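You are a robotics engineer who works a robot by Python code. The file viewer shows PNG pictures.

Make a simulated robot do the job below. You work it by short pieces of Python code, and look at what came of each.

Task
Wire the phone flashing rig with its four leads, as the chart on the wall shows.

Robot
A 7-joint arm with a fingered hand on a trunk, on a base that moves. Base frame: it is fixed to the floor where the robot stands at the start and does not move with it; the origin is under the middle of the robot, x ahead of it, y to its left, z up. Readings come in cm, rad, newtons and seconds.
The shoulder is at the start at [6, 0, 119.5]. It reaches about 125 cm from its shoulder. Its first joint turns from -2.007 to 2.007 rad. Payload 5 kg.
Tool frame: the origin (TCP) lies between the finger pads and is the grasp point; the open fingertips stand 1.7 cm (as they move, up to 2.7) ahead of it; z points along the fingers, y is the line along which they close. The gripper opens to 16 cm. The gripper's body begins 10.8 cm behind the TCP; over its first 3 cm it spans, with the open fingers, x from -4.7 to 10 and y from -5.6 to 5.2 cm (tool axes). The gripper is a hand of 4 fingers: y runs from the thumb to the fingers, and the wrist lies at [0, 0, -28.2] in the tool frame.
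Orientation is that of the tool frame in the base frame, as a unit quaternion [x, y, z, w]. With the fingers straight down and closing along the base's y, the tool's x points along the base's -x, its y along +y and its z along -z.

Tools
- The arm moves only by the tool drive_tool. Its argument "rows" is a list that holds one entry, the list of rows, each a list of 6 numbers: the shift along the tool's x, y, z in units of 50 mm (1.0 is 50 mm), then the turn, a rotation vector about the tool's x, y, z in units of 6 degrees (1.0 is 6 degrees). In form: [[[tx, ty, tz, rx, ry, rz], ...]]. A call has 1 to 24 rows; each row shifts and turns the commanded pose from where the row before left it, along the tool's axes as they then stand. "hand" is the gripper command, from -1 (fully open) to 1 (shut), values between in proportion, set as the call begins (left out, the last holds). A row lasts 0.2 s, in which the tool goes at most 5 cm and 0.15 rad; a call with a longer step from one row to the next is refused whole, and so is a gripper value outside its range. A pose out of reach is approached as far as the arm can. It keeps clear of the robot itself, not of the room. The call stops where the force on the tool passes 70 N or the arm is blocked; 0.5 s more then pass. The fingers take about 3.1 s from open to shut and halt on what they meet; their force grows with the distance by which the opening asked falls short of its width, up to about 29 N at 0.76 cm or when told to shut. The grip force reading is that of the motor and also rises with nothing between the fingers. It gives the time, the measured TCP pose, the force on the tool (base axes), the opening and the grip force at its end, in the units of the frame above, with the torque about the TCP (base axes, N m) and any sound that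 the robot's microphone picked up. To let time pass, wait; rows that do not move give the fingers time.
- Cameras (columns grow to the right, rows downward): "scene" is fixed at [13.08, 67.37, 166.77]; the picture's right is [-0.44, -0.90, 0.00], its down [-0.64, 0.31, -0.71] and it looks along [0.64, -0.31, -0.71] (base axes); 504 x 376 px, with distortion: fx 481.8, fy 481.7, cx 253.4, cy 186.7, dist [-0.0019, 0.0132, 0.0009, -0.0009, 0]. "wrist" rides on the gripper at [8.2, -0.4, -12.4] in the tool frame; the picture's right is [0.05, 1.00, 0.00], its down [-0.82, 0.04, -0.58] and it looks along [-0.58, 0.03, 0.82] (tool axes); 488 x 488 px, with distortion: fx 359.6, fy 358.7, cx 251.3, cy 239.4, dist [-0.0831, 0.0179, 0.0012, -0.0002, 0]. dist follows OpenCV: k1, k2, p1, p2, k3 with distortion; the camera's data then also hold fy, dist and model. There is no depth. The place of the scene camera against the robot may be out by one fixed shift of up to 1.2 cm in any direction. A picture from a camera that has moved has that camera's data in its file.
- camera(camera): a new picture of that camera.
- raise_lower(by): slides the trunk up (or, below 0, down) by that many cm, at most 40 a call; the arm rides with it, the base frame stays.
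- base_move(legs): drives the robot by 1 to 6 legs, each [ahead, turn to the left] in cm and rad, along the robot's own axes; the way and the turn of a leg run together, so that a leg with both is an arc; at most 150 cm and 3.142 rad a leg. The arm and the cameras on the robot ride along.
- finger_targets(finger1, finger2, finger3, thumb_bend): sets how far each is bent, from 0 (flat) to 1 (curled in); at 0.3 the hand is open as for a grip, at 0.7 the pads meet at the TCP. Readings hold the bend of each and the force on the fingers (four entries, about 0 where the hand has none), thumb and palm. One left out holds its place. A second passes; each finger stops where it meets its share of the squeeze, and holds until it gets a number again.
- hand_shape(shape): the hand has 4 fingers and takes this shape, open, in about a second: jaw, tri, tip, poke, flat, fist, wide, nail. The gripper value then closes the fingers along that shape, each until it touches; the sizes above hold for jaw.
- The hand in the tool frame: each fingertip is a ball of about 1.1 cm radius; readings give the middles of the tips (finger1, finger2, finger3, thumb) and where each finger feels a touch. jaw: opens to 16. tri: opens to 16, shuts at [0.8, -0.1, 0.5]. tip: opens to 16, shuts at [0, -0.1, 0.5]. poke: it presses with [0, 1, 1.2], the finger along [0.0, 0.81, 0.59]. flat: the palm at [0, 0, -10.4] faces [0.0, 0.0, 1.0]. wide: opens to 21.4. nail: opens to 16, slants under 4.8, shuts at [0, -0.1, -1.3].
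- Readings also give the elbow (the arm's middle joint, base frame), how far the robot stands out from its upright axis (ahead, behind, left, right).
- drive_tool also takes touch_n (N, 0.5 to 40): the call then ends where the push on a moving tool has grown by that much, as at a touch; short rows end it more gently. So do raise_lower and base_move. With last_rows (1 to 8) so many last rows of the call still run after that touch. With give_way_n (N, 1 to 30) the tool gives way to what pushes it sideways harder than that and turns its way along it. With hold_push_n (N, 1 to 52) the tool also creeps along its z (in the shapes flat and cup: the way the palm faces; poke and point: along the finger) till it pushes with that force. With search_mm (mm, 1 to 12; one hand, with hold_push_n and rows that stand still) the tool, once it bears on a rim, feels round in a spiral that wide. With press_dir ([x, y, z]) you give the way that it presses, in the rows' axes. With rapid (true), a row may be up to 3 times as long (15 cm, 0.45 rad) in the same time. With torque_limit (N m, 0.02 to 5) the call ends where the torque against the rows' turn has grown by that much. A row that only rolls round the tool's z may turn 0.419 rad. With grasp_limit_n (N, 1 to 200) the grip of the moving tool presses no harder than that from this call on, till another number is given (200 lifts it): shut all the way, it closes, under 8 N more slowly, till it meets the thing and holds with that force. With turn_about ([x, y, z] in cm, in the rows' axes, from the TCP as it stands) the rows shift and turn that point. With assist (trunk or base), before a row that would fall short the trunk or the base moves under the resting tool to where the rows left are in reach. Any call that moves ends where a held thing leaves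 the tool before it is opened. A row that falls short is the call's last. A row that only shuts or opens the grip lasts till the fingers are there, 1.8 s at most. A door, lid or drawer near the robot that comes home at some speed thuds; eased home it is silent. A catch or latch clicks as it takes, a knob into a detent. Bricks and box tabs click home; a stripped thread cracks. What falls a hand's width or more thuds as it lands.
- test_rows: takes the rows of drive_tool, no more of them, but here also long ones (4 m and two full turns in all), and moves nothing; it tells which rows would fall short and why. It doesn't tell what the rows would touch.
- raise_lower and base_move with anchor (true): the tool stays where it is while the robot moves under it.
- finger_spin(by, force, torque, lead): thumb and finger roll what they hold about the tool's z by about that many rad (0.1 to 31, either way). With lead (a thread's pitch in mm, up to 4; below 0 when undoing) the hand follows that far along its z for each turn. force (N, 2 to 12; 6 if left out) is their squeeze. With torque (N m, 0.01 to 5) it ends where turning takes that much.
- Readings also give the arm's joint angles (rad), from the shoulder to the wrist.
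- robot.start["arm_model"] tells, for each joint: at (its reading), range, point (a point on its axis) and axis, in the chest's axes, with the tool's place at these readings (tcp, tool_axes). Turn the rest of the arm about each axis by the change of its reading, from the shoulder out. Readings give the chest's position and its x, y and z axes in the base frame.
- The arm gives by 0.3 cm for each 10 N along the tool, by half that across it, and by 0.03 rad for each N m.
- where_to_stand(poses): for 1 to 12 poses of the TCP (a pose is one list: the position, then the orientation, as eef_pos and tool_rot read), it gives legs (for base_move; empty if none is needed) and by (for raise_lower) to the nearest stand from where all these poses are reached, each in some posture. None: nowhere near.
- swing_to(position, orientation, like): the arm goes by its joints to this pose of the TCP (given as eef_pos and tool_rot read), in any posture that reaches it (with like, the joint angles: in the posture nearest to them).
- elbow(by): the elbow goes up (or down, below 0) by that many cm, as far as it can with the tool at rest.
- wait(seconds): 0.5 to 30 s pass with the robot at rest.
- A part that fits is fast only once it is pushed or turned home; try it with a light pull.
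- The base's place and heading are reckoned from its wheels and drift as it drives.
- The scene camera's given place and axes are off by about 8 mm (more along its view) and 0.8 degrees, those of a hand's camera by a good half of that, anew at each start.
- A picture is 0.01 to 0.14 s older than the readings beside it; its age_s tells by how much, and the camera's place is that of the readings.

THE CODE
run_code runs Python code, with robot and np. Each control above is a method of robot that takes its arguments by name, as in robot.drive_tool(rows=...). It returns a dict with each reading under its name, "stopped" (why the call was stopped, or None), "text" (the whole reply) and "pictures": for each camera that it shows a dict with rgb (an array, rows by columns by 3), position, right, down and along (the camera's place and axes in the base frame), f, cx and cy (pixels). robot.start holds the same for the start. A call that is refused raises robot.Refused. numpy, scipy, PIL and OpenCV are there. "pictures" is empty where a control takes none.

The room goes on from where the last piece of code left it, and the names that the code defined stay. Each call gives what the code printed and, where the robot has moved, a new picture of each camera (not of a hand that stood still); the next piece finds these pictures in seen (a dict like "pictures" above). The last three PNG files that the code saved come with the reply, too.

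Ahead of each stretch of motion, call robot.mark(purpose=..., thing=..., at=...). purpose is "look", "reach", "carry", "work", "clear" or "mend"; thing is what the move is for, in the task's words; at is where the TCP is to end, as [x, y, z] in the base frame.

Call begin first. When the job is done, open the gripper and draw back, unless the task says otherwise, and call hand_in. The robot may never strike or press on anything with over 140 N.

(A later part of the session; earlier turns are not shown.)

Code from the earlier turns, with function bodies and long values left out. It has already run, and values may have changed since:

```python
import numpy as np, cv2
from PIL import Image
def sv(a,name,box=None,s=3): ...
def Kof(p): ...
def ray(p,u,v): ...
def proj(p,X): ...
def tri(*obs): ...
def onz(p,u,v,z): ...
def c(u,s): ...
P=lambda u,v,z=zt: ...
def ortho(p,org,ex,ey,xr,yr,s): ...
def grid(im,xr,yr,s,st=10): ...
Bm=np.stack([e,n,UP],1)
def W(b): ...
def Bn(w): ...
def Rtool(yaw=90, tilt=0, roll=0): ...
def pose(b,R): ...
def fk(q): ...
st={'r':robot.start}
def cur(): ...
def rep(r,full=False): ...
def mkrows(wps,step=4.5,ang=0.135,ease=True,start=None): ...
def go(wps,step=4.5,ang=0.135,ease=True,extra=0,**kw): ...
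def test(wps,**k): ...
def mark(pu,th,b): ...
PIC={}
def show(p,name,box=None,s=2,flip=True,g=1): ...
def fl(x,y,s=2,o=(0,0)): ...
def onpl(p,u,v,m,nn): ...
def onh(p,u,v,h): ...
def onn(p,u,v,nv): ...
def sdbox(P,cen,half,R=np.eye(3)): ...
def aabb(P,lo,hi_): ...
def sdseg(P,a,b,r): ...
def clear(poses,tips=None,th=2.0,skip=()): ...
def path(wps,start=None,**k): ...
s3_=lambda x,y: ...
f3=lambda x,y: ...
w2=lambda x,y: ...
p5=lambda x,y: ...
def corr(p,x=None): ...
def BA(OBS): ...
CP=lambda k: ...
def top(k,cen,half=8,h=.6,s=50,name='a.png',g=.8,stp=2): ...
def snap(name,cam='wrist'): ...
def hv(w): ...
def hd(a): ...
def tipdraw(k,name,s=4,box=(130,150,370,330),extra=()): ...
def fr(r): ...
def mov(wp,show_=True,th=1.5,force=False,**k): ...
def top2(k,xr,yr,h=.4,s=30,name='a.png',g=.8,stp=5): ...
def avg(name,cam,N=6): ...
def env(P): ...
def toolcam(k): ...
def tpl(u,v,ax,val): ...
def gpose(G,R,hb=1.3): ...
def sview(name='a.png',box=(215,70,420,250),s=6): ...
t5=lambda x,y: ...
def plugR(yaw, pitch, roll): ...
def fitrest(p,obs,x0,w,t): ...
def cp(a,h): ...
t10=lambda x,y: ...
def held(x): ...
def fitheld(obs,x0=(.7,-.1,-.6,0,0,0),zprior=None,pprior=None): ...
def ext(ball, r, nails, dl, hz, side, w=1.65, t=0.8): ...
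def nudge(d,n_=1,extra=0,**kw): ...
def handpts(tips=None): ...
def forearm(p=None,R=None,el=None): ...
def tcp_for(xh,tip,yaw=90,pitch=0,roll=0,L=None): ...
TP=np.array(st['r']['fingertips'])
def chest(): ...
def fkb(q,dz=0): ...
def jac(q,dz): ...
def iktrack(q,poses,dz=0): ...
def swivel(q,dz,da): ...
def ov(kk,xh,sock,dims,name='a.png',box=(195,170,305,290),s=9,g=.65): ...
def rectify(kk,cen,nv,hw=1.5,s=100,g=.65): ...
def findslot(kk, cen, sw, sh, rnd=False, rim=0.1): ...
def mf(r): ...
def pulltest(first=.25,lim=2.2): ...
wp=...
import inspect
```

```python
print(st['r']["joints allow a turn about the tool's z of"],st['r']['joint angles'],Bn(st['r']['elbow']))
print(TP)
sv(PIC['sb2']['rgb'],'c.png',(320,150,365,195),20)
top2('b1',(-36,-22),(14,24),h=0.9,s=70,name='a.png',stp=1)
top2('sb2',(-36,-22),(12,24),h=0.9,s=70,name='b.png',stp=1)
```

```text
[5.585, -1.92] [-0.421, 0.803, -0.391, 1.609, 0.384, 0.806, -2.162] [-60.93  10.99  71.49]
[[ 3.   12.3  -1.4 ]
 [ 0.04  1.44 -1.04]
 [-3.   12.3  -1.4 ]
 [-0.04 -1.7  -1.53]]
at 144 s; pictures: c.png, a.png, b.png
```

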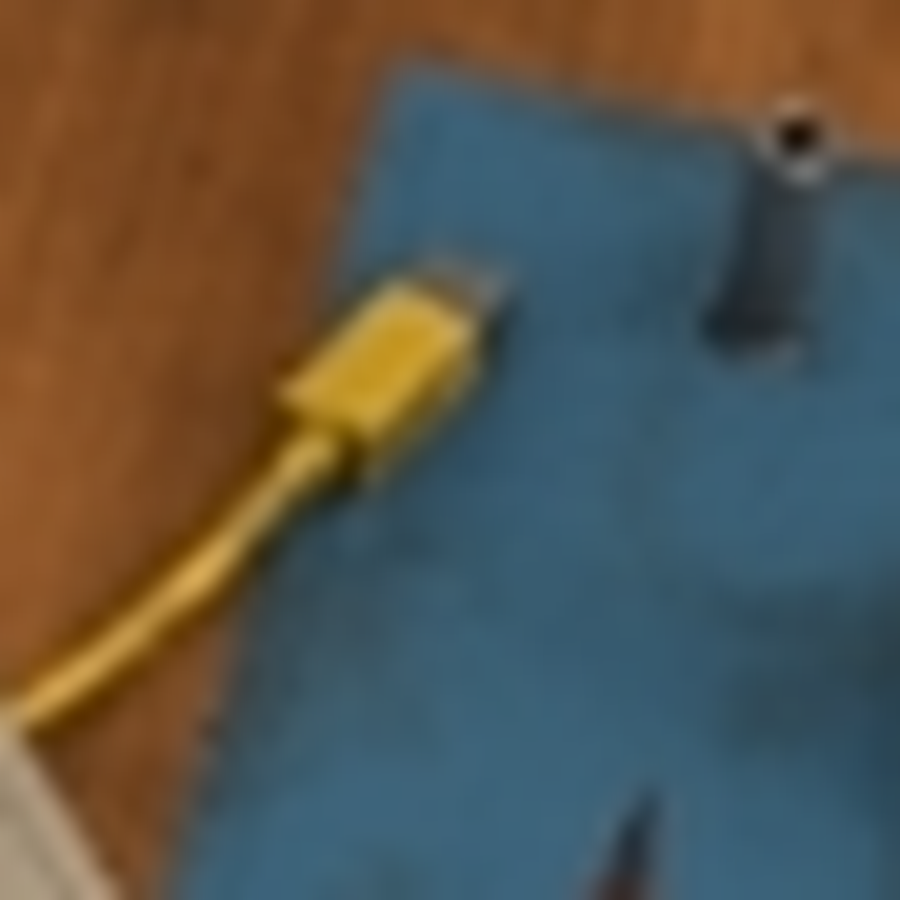

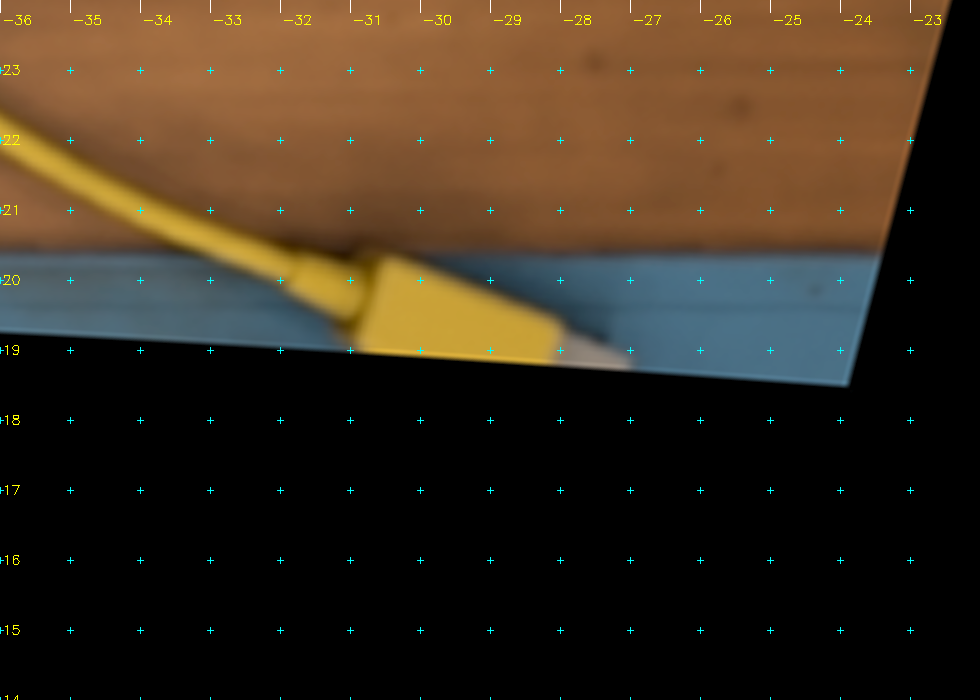

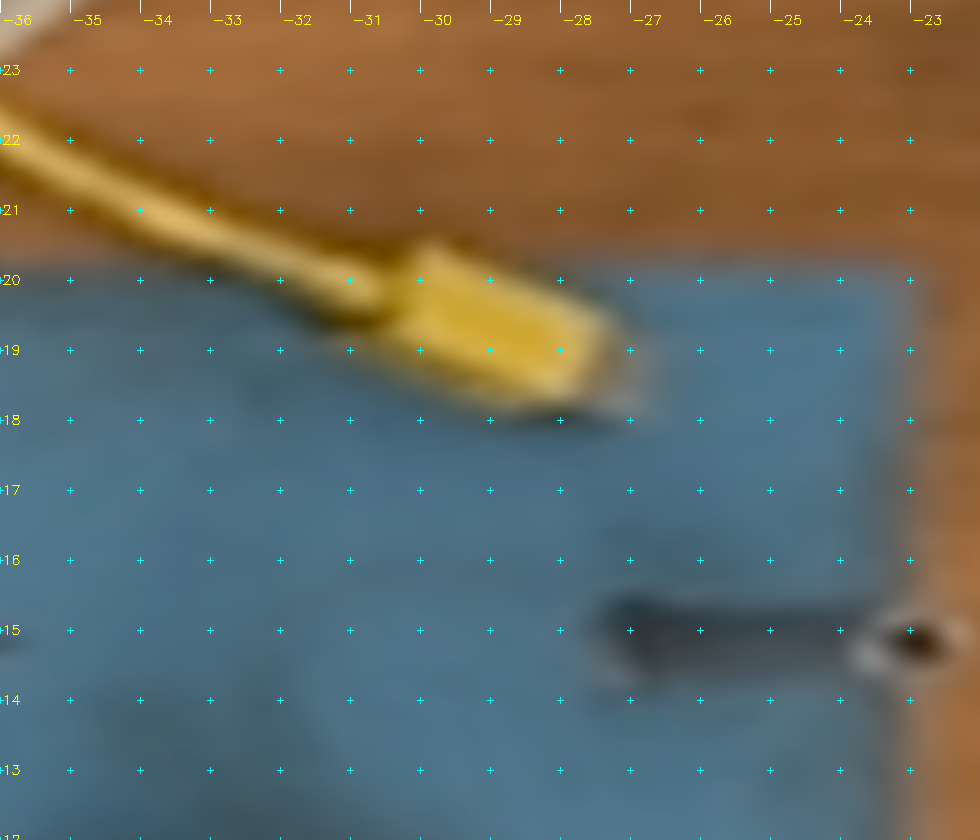

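```python
Rg=Rtool(-11,10,3); G=(-30.15,19.4)
pg=gpose(G,Rg,1.5);print(pg)
zb=(Bm.T@Rg)[:,2]
wp=[(np.array([-33,27,13.5]),Rtool(25,5,2)),(pg+[-.3,.6,5.0],Rg)]
print(clear(path(wp+[(pg,Rg)]),TP,3))
print(robot.test_rows(rows=[mkrows(wp+[(pg,Rg)],10,.3)])['text'])
mark('reach','yellow lead plug',pg)
r=mov(wp,step=3.5,ang=.13,hand=hv(2.6))
print(st['r']['joint angles'],forearm())
avg('y1','wrist',6)
top('y1',(-29,19),5,h=1.4,s=90,name='a.png',stp=1)
tipdraw('y1','b.png',s=5,box=(130,170,370,400))
```

```text
[-29.89  19.57   0.23]
{'iron': (0.21, 'th', 42), 'table': (0.22, 'f2', 42)}
every row is in reach
fingertips at the last pose, as now bent (base frame): [[94.0, 16.9, 81.5], [88.2, 9.0, 81.2], [97.5, 12.2, 82.6], [83.1, 5.3, 81.1]]
clear {'iron': (0.01, 'th', 42)}
NOT MOVED
[-0.421, 0.803, -0.391, 1.609, 0.384, 0.806, -2.162] (21.5, array([-35.94,  37.31,  42.56]), array([-60.93,  10.99,  71.49]))
at 144 s; pictures: scene, wrist, a.png, b.png
```

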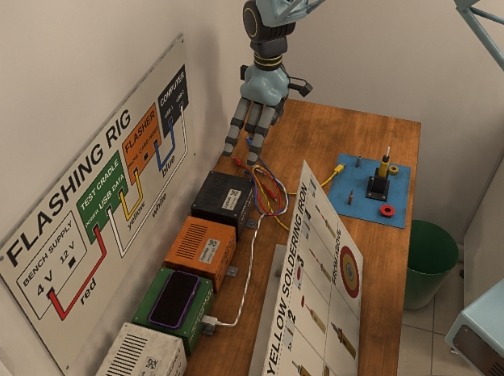

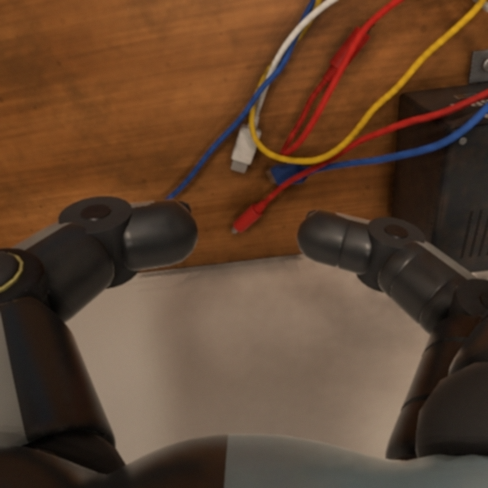

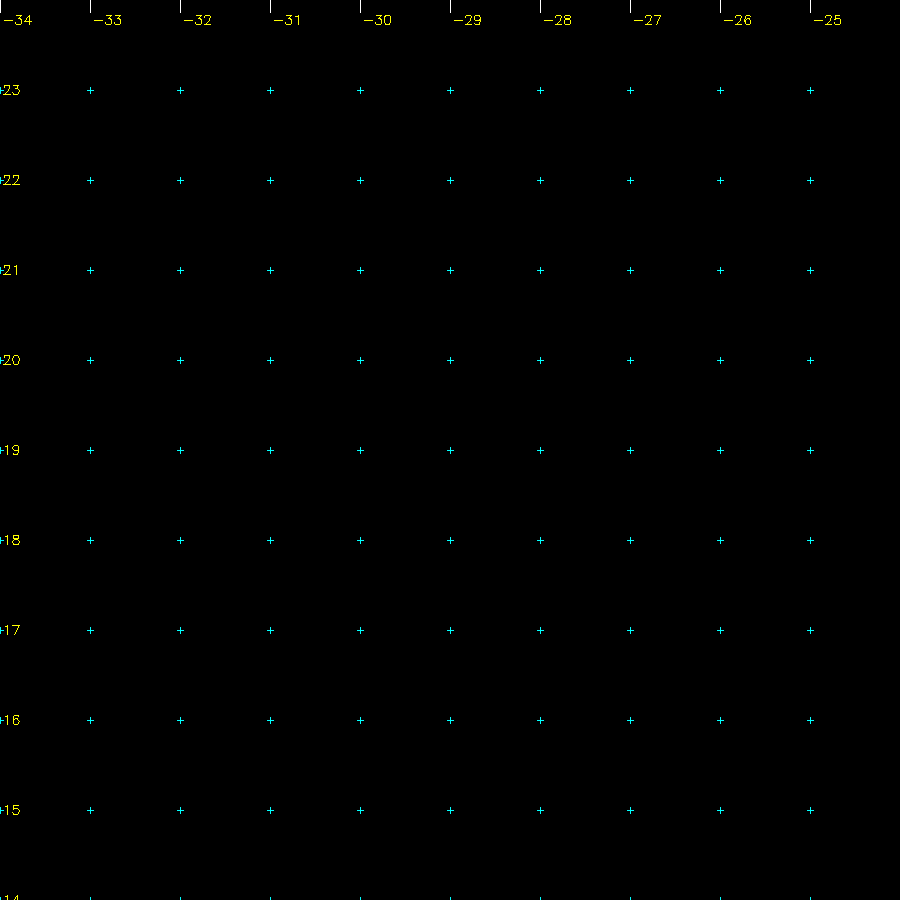

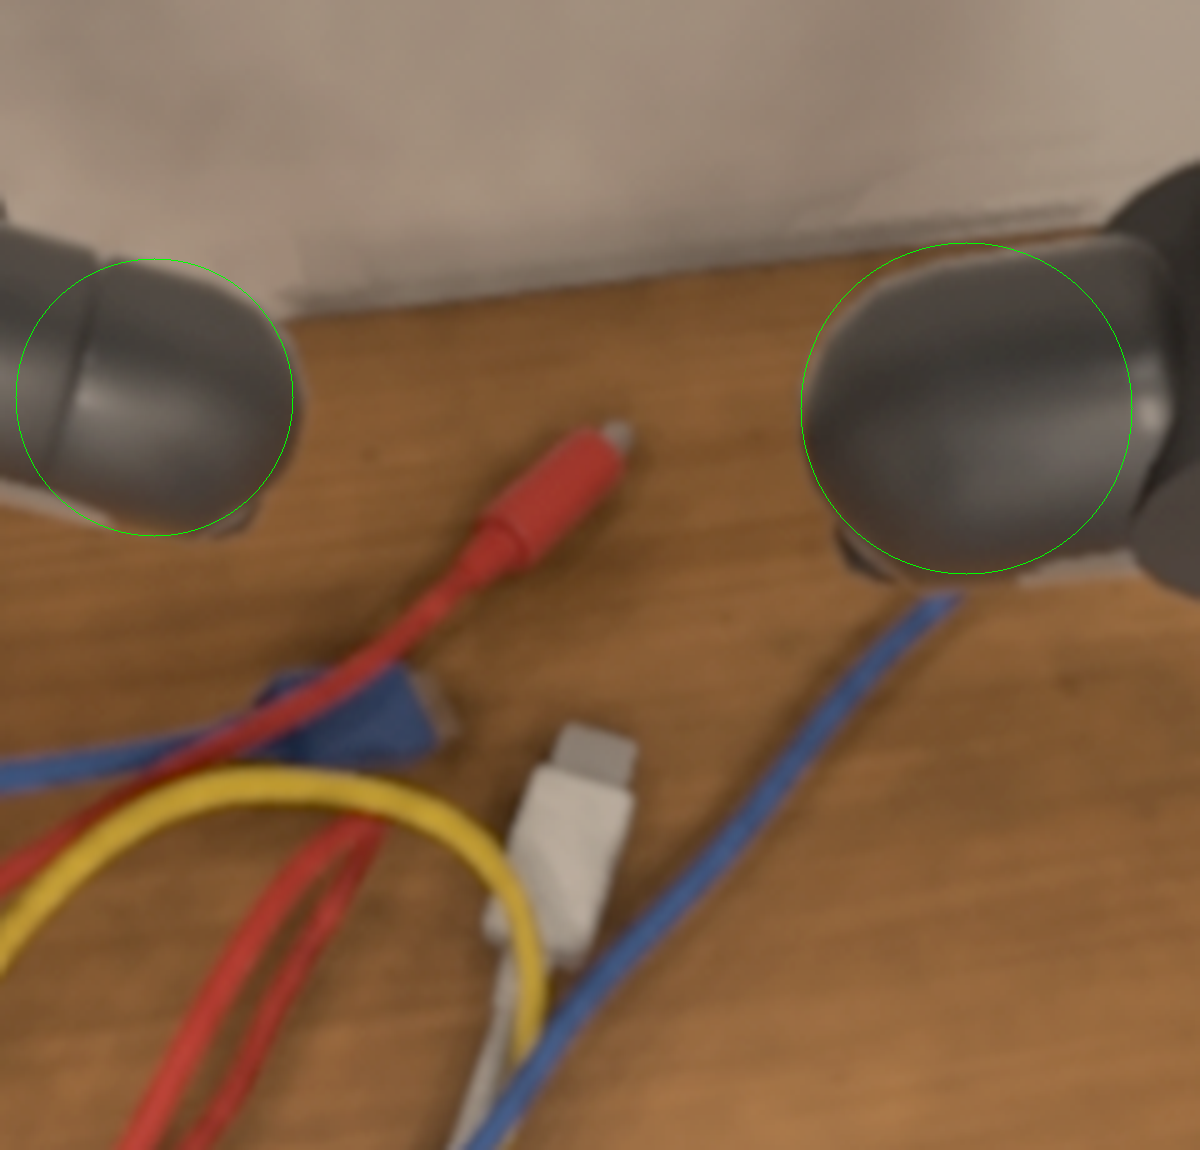

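```python
p=CP('sb2');box=(350,135,410,215);s=14
im=np.array(Image.fromarray(PIC['sb2']['rgb']).crop(box).resize(((box[2]-box[0])*s,(box[3]-box[1])*s),Image.LANCZOS))
def px(X): return tuple(int(round(x)) for x in (proj(p,W(X))[0]-box[:2]+.5)*s-.5)
for h in (0.3,2,4,6,8,10,12,14):
    cv2.line(im,px((-33.3,5.7,h)),px((-33.3,11.7,h)),(0,255,255),1)
    for dn in(-3,-2,-1,0,1,2,3): cv2.circle(im,px((-33.3,8.7+dn,h)),3,(255,0,0),-1)
Image.fromarray(im).save('a.png')
print(list(PIC.keys()))
```

```text
['pile0', 's1', 'w0', 's0', 'hi', 's2', 'L1', 'L2', 'L3', 's3', 'R1', 'R2', 'R3', 'R4', 'R5', 'R6', 'R7', 'R8', 'R9', 'R10', 's', 's4', 'R11', 'R12', 'P1', 's5', 'W1', 'W2', 'W3', 'W4', 'w', 'W5', 'W6', 'W7', 'W8', 'W9', 'W10', 'W11', 'W12', 'W13', 'W14', 'W15', 'W16', 'W17', 'W18', 'W19', 'W20', 'W21', 'W22', 'W23', 'b1', 'sb1', 'b2', 'sb2', 'y1']
at 144 s; pictures: a.png
```

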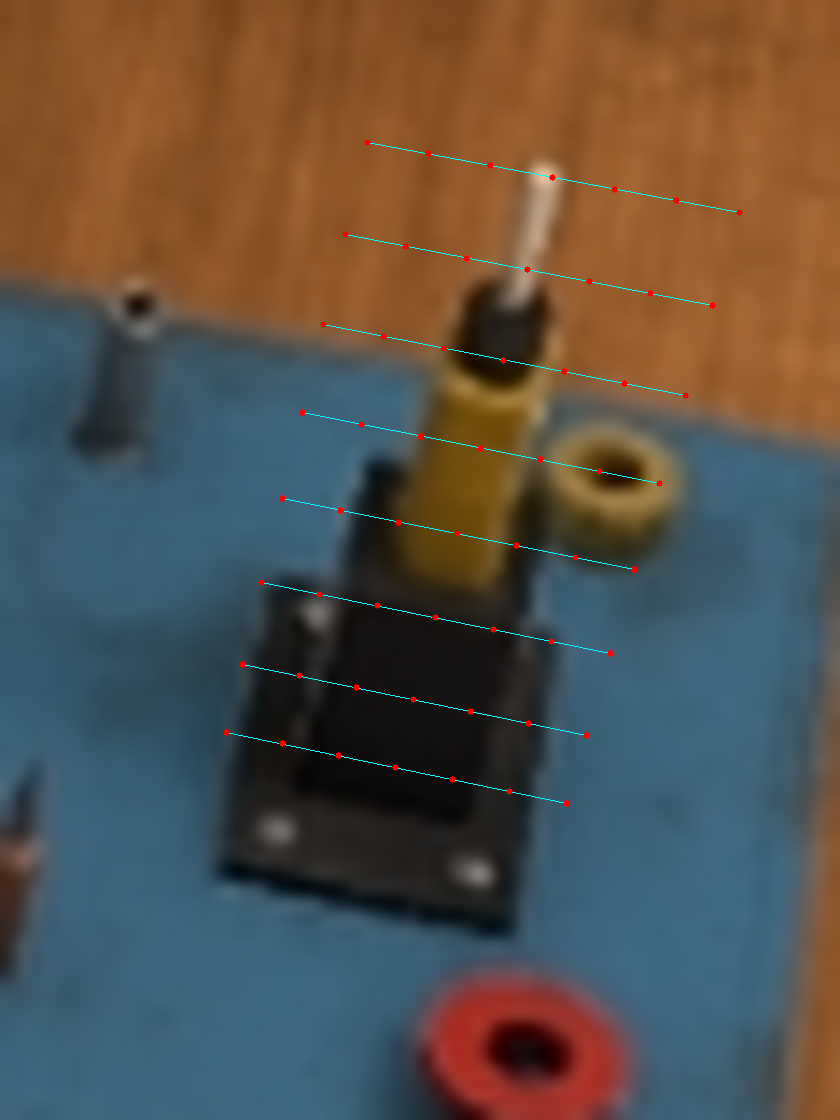

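```python
_env0=env
def env(P):
    d=_env0(P)
    d['iron']=np.minimum.reduce([sdseg(P,(-33.3,8.7,0),(-33.3,8.7,14),1.2),aabb(P,(-35.2,7,0),(-31.4,10.4,6.3)),aabb(P,(-36.3,6,0),(-30.3,11.4,1.2)),sdseg(P,(-26.3,14.8,0),(-26.3,14.8,3.6),.8),sdseg(P,(-40,14.7,0),(-40,14.7,5),.8),sdseg(P,(-25.5,5.7,0),(-25.5,5.7,.5),1.4)])
    return d
Rg=Rtool(-11,10,2); pg=gpose(G,Rg,1.5)
wp=[(np.array([-33,27.5,13.]),Rtool(25,5,1)),(pg+[-.3,.8,5.0],Rg)]
print(clear(path(wp+[(pg,Rg)]),TP,3))
mark('reach','yellow lead plug',pg)
r=mov(wp,step=3.5,ang=.13,hand=hv(2.6))
print(st['r']['joint angles'],forearm())
avg('y1','wrist',6)
top('y1',(-29,19),5,h=1.4,s=90,name='a.png',stp=1)
tipdraw('y1','b.png',s=5,box=(130,170,370,400))
```

```text
{'iron': (1.4, 'th', 42), 'table': (0.19, 'f2', 42)}
clear {}
t 147.5 stop None tcp [-30.2   20.05   4.92] z [ 0.18  0.01 -0.98] x [-0.96  0.19 -0.18] F [0.01 0.28 0.1 ] w 2.51 gf 0.0
[-0.513, 0.874, -0.651, 2.0, 0.925, 0.426, -1.251] (14.7, array([-35.33,  19.82,  32.65]), array([-63.01,  13.53,  69.17]))
at 147 s; pictures: scene, wrist, a.png, b.png
```

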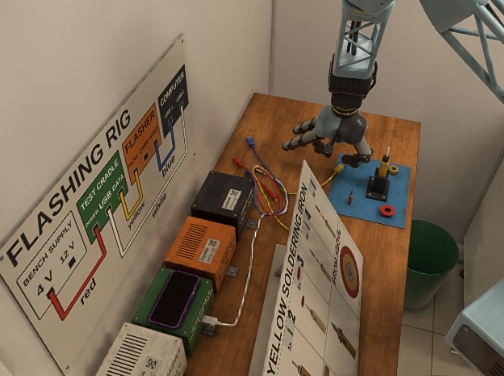

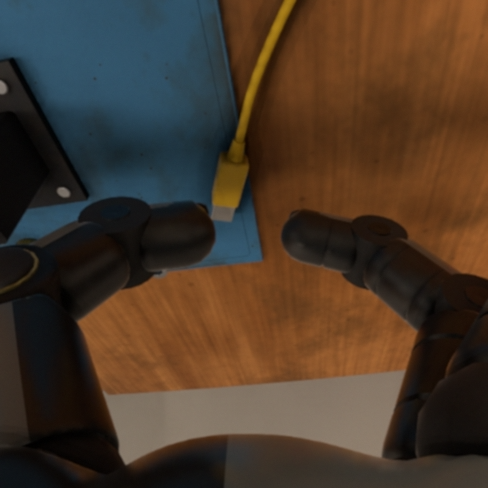

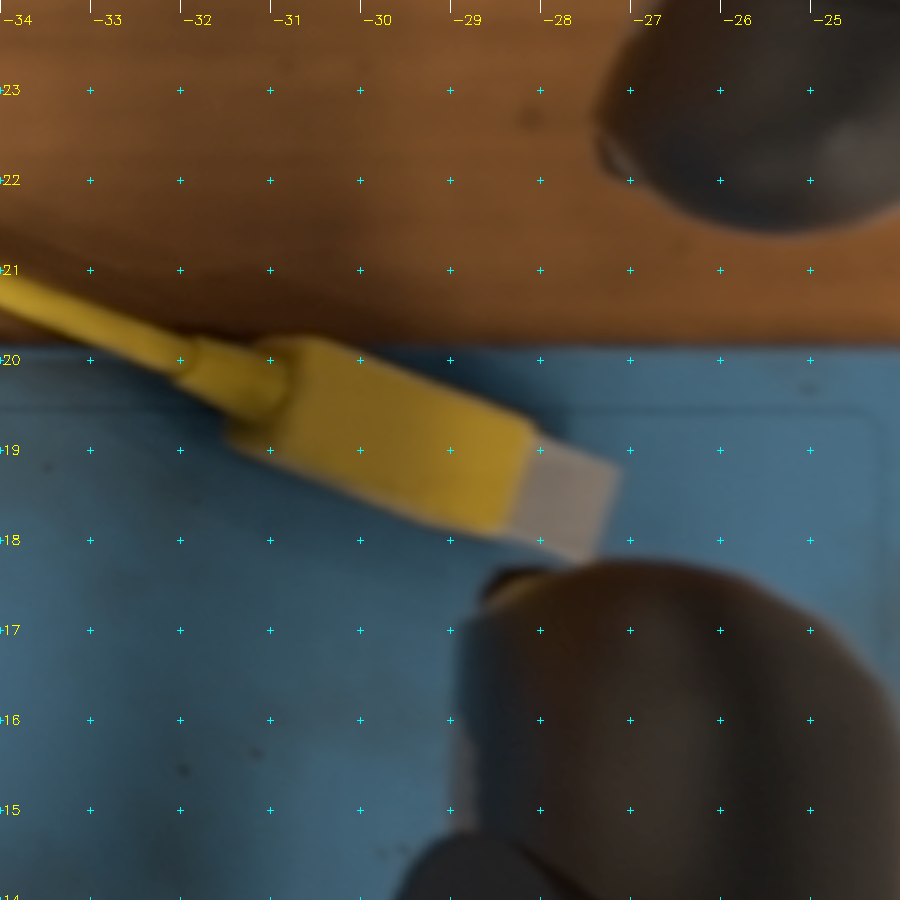

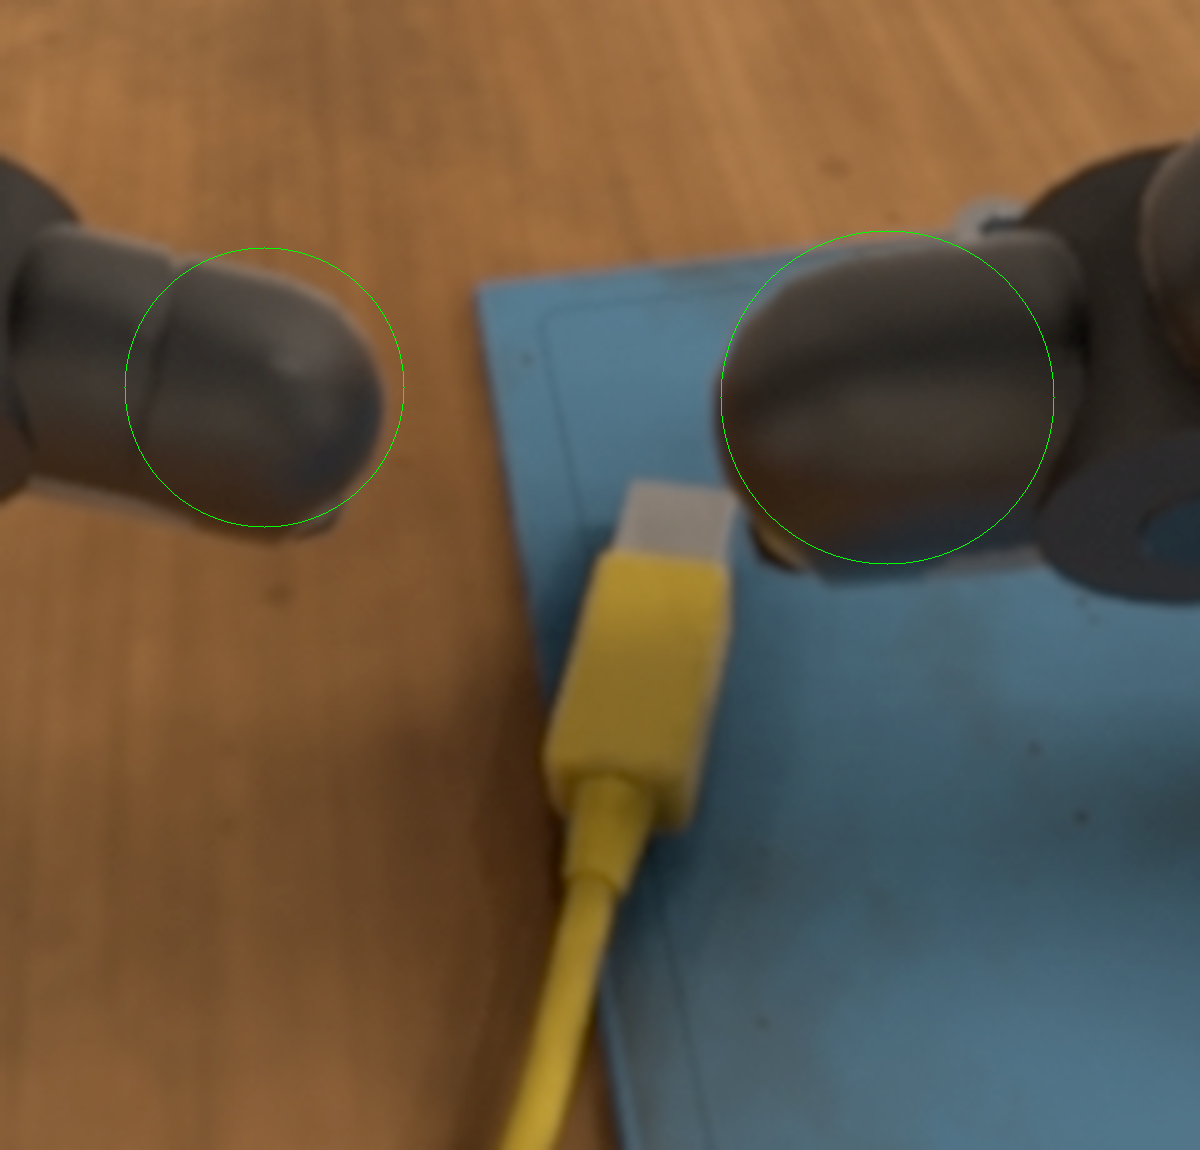

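```python
G=(-30.2,19.38);Rg=Rtool(-10,10,2);pg=gpose(G,Rg,1.5);print(pg)
r=go([(pg+[0,0.05,1.2],Rg)],step=1.5)
r=go([(pg+[0,0,-.35],Rg)],step=.5,ease=False,touch_n=3)
avg('y2','wrist',3);tipdraw('y2','a.png',s=5)
print(st['r']['finger forces'],st['r']['fingertips'])
```

```text
[-29.94  19.53   0.23]
t 148.6 stop None tcp [-29.9   19.52   1.4 ] z [ 0.17 -0.01 -0.99] x [-0.97  0.18 -0.17] F [-0.35  0.08  0.5 ] w 2.51 gf 0.0
t 150.0 stop stopped in row 4: the force on the tool changed by as much as was asked; the commanded pose now lies on the row's line, as far along as the tool got tcp [-30.    19.69   0.47] z [ 0.18  0.01 -0.98] x [-0.97  0.17 -0.18] F [ 0.4  -0.72  0.9 ] w 2.58 gf 0.0
[0.1, 0.0, 0.0, 0.0, 1.0, 0.0] [[2.99, 12.5, -1.45], [0.03, 2.27, -1.19], [-2.95, 12.47, -1.45], [0.03, -2.56, -1.36]]
at 150 s; pictures: scene, wrist, a.png
```

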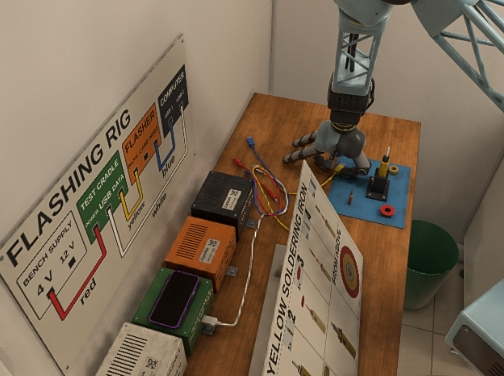

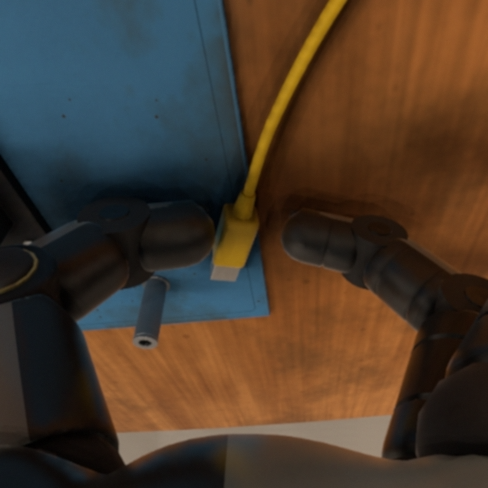

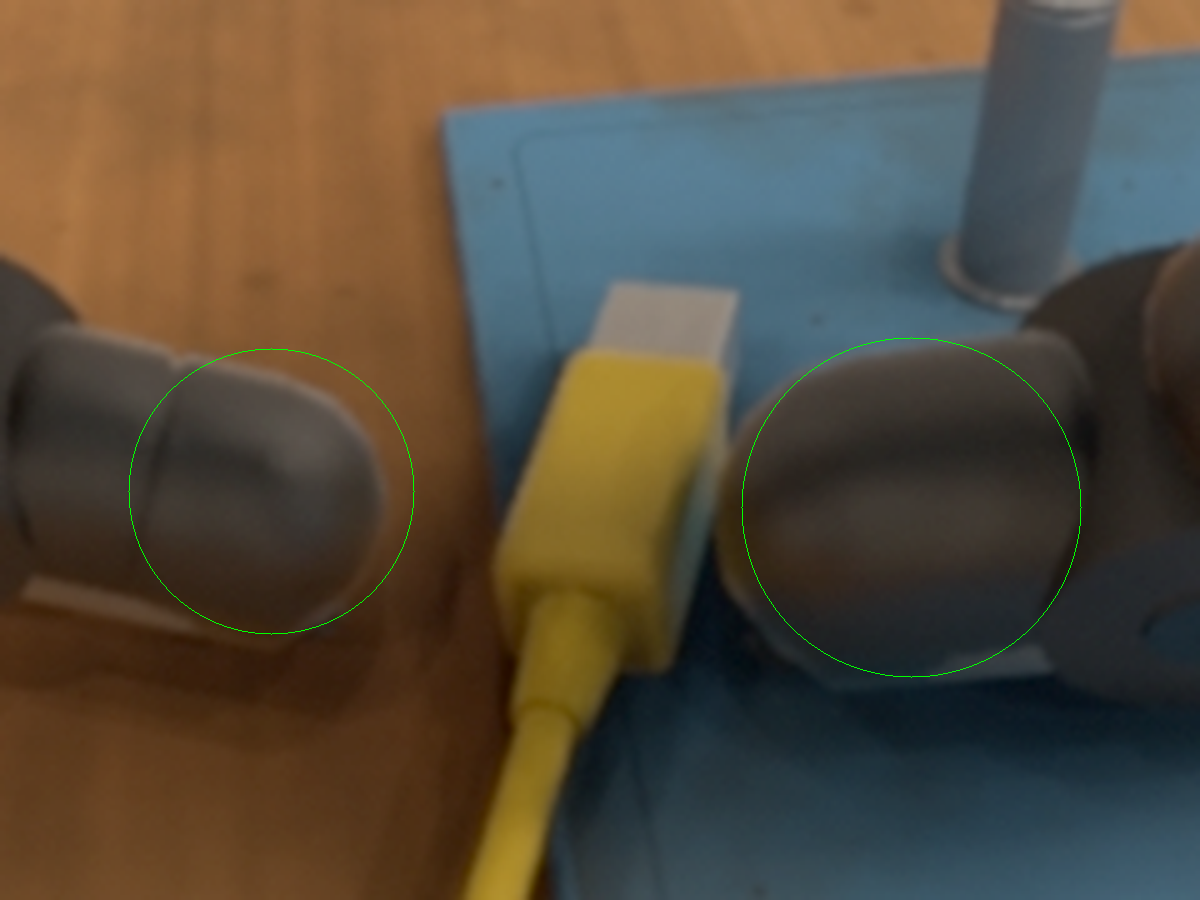

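```python
r=rep(robot.drive_tool(rows=[[[0.]*6]*4],hand=1,grasp_limit_n=20,hold_push_n=3))
print(r['finger forces'],r['fingertips'],r['bend'])
avg('y3','wrist',5);tipdraw('y3','a.png',s=5)
```

```text
t 152.5 stop None tcp [-29.94  19.78   0.4 ] z [ 0.18  0.02 -0.98] x [-0.97  0.18 -0.17] F [0.   1.91 3.1 ] w 0.92 gf 20.4
[3.6, 15.7, 0.4, 0.1, 15.8, 0.0] [[3.05, 11.19, -0.47], [-0.01, 1.21, -1.31], [-2.99, 9.82, 0.39], [0.03, -1.93, -1.35]] [0.13, 0.74, 0.24, 0.57]
at 153 s; pictures: scene, wrist, a.png
```

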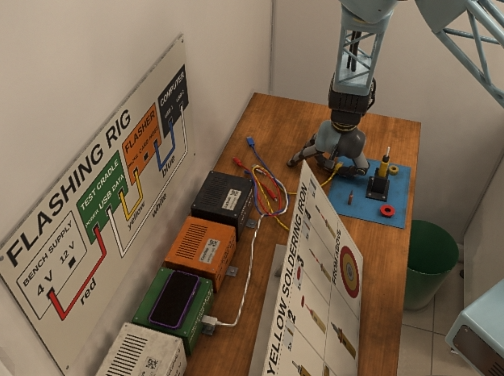

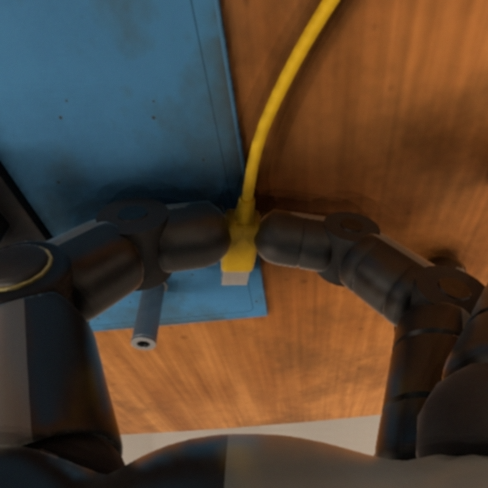

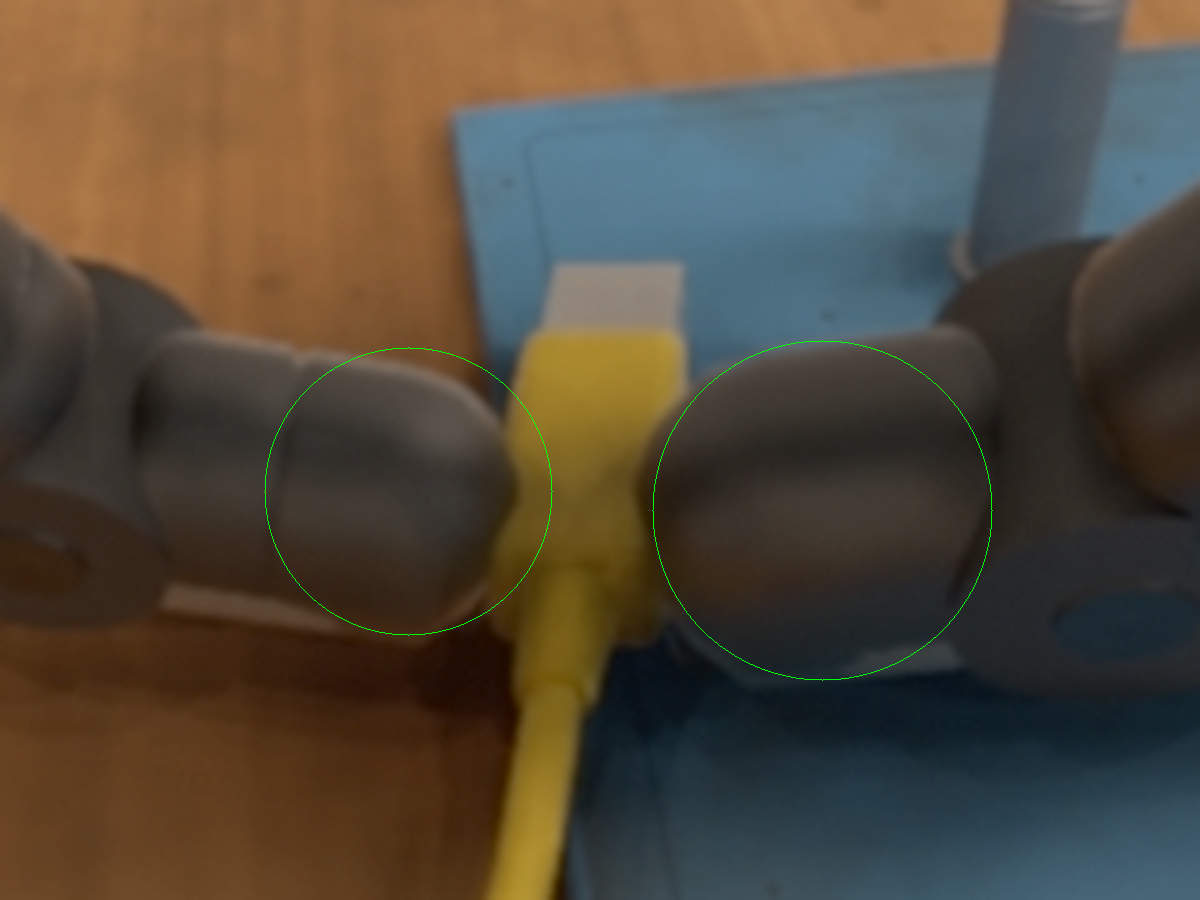

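```python
mark('carry','yellow lead, out of the weave',(-17,31,8))
p,R=cur()
r=go([(p+[0,.15,2.2],None)],step=.8,ease=False)
r=mov([(np.array([-27.5,24.5,5.5]),Rtool(-8,10,2)),(np.array([-17,31,8.]),Rtool(0,10,2))],step=2)
print(r['finger forces'],r['bend'])
avg('y4','wrist',4);tipdraw('y4','b.png',s=4)
sview('a.png',(215,90,400,250),6)
```

```text
t 153.6 stop None tcp [-30.    19.91   2.42] z [ 0.18  0.01 -0.98] x [-0.97  0.18 -0.18] F [-0.21 -0.06  0.1 ] w 0.91 gf 19.8
clear {'table': (0.74, 'f1', 0)}
t 156.3 stop None tcp [-16.81  30.95   7.9 ] z [ 0.17  0.03 -0.98] x [-0.98  0.01 -0.17] F [-1.35 -0.02 -0.2 ] w 0.83 gf 20.2
[0.0, 15.2, 0.0, 0.0, 15.1, 0.1] [0.27, 0.74, 0.27, 0.58]
at 156 s; pictures: scene, wrist, b.png, a.png
```

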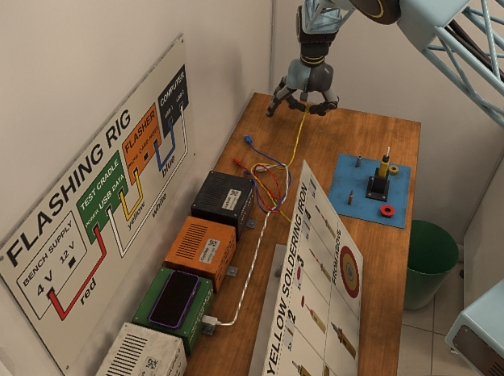

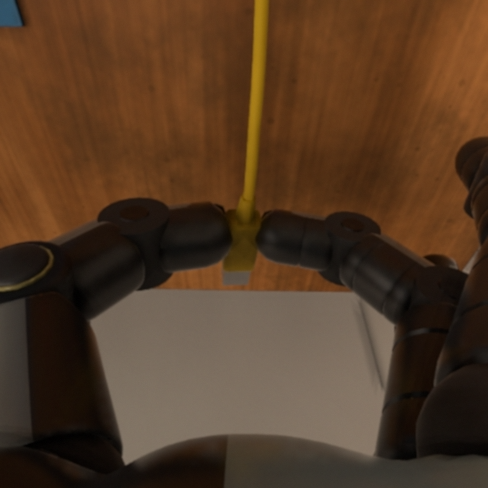

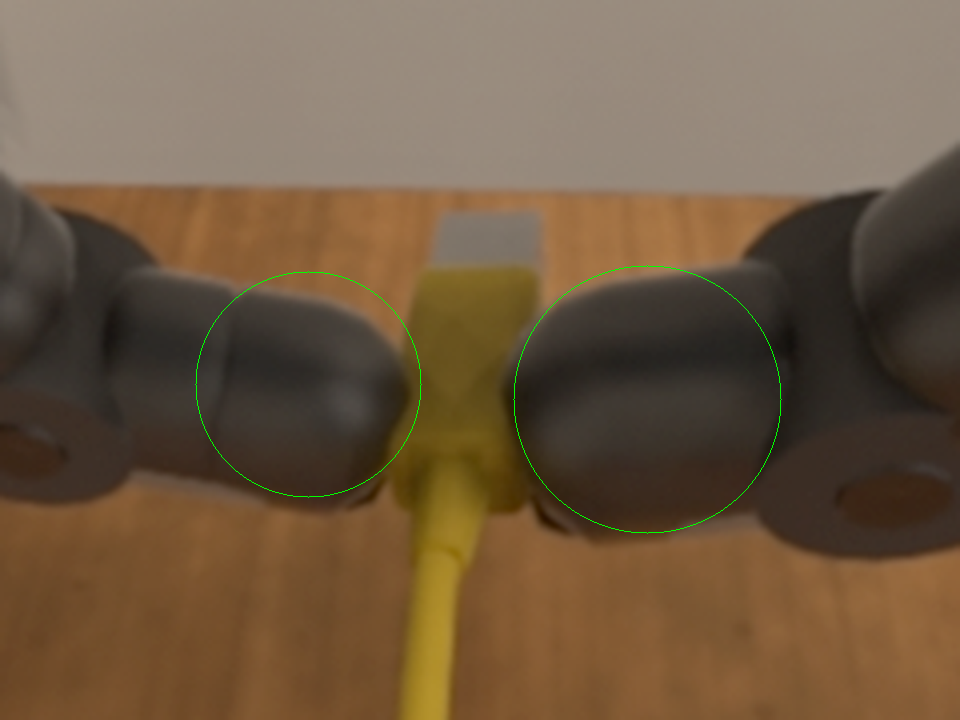

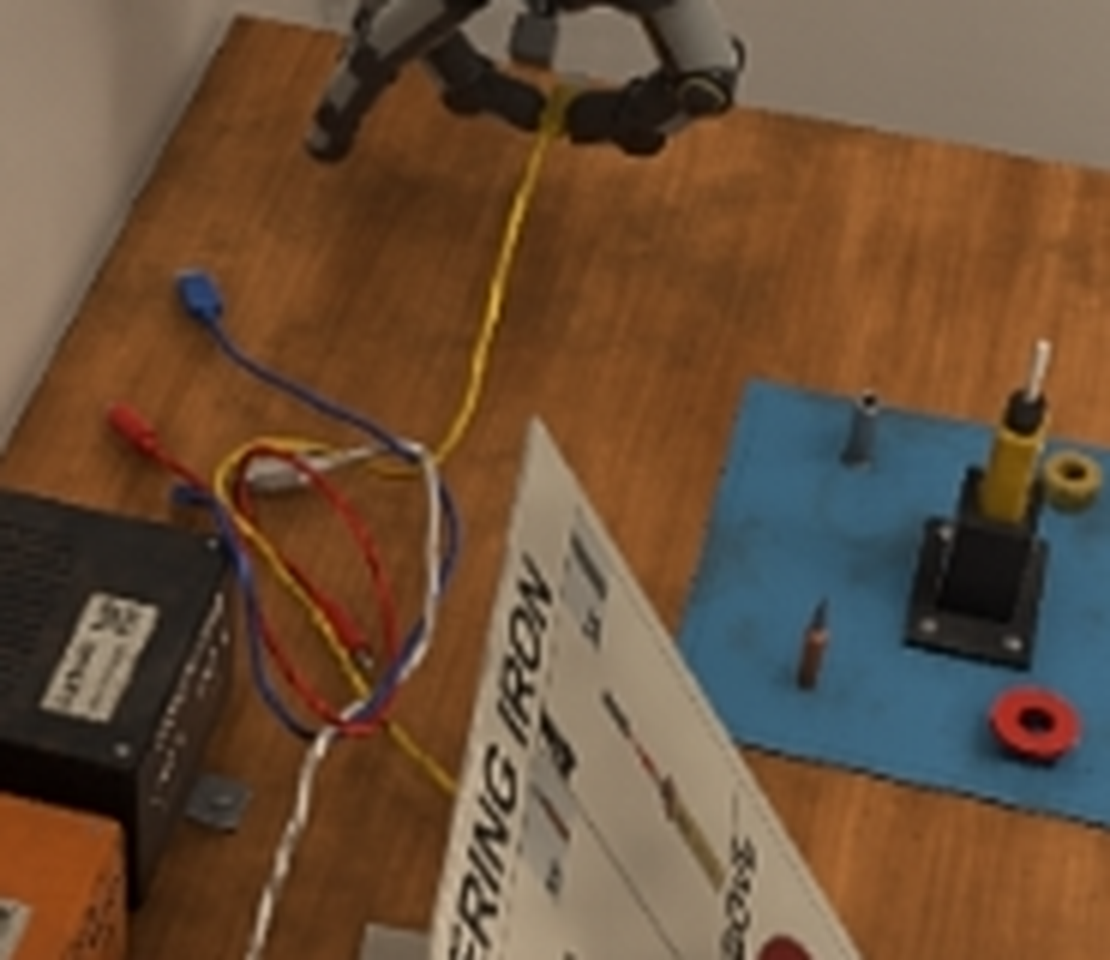

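```python
print([onn(CP('s'),272,v,50.9) for v in (10,50,88)])
mark('carry','yellow lead, out of the weave',(-8,32,9))
r=go([(np.array([-8,32,9.]),None)],step=1,ease=False,touch_n=3.5,extra=2)
print(mf(r),r['finger forces'],r['bend'])
sview('a.png',(215,80,400,250),6)
```

```text
[array([19.18, 50.9 , 17.54]), array([21.  , 50.9 ,  2.67]), array([ 23.03,  50.9 , -13.74])]
t 160.5 stop None tcp [-8.15 32.09  8.83] z [ 0.17  0.03 -0.98] x [-0.98  0.01 -0.17] F [-1.96  0.64 -0.3 ] w 0.82 gf 19.9
[-2.63 -0.18 -1.08] [0.1, 15.7, 0.0, 0.1, 17.8, 0.0] [0.27, 0.73, 0.27, 0.88]
at 162 s; pictures: scene, wrist, a.png
```

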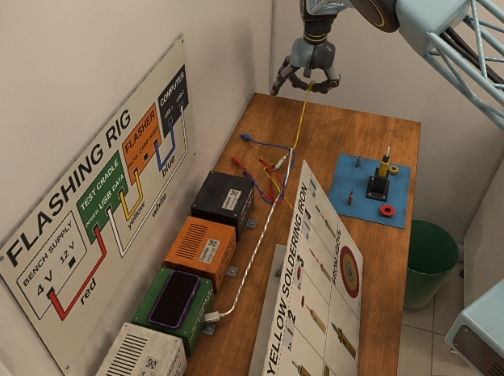

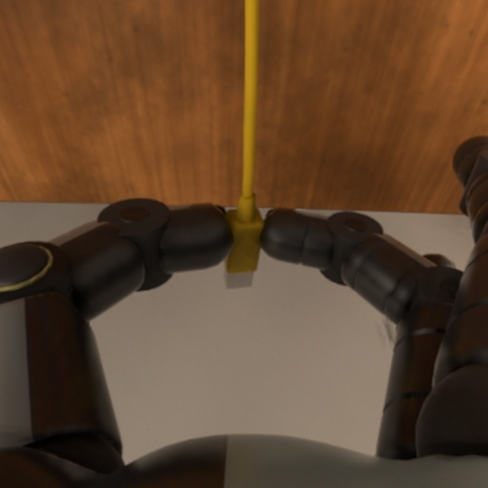

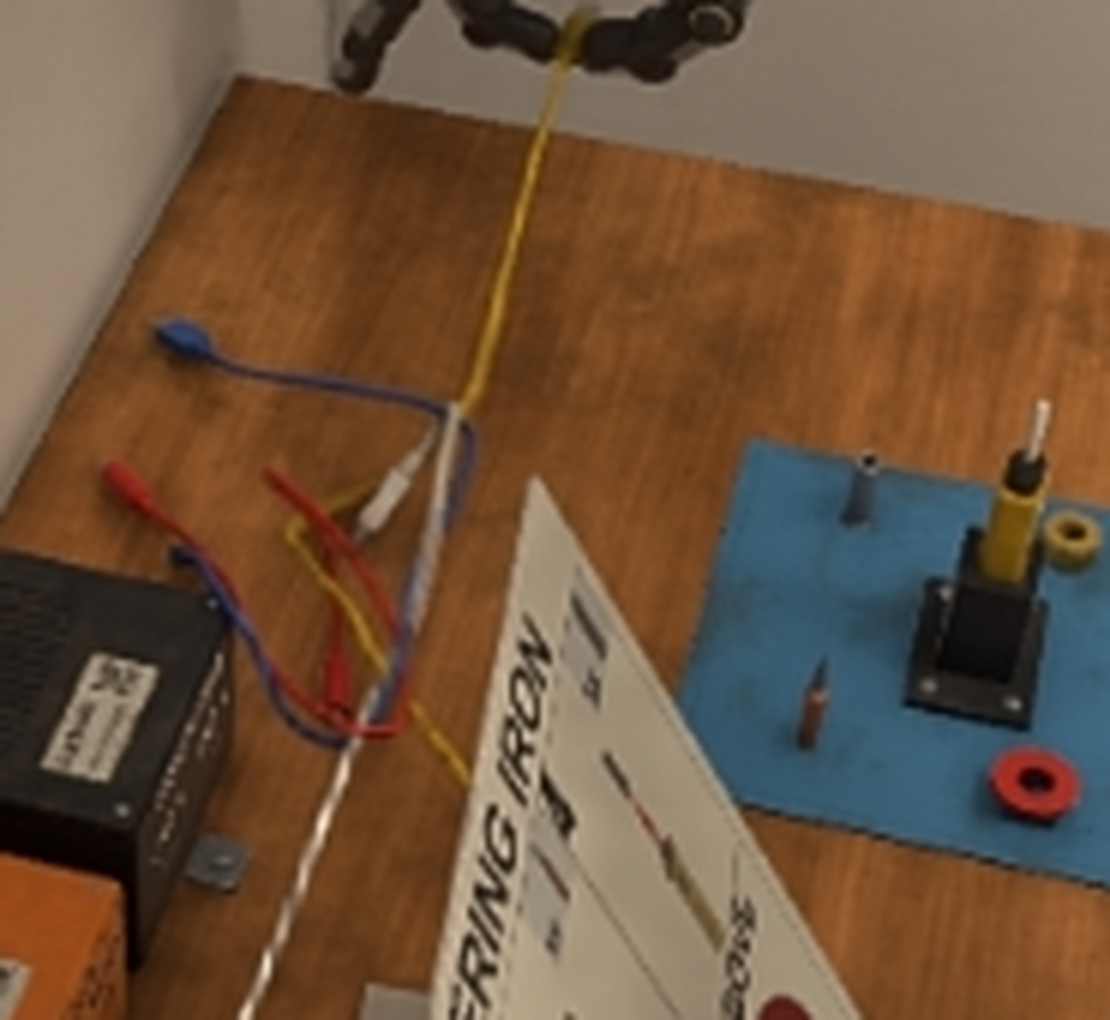

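```python
avg('s6','scene',8)
def cmp(keys,box,s,name='a.png',g=.8):
    ims=[np.array(Image.fromarray((255*(PIC[k]['rgb']/255.)**g).astype(np.uint8)).crop(box).resize(((box[2]-box[0])*s,(box[3]-box[1])*s),Image.LANCZOS)) for k in keys]
    Image.fromarray(np.hstack(ims)).save(name)
cmp(['sb2','s6'],(190,298,245,345),12)
cmp(['s6'],(262,135,310,185),20,'b.png')
avg('y5','wrist',4);tipdraw('y5','c.png',s=4);print(st['r']['fingertips'])
```

```text
[[3.09, 9.38, 0.41], [0.03, 1.33, -1.2], [-3.04, 9.53, 0.52], [-0.1, -1.75, -1.5]]
at 162 s; pictures: a.png, b.png, c.png
```

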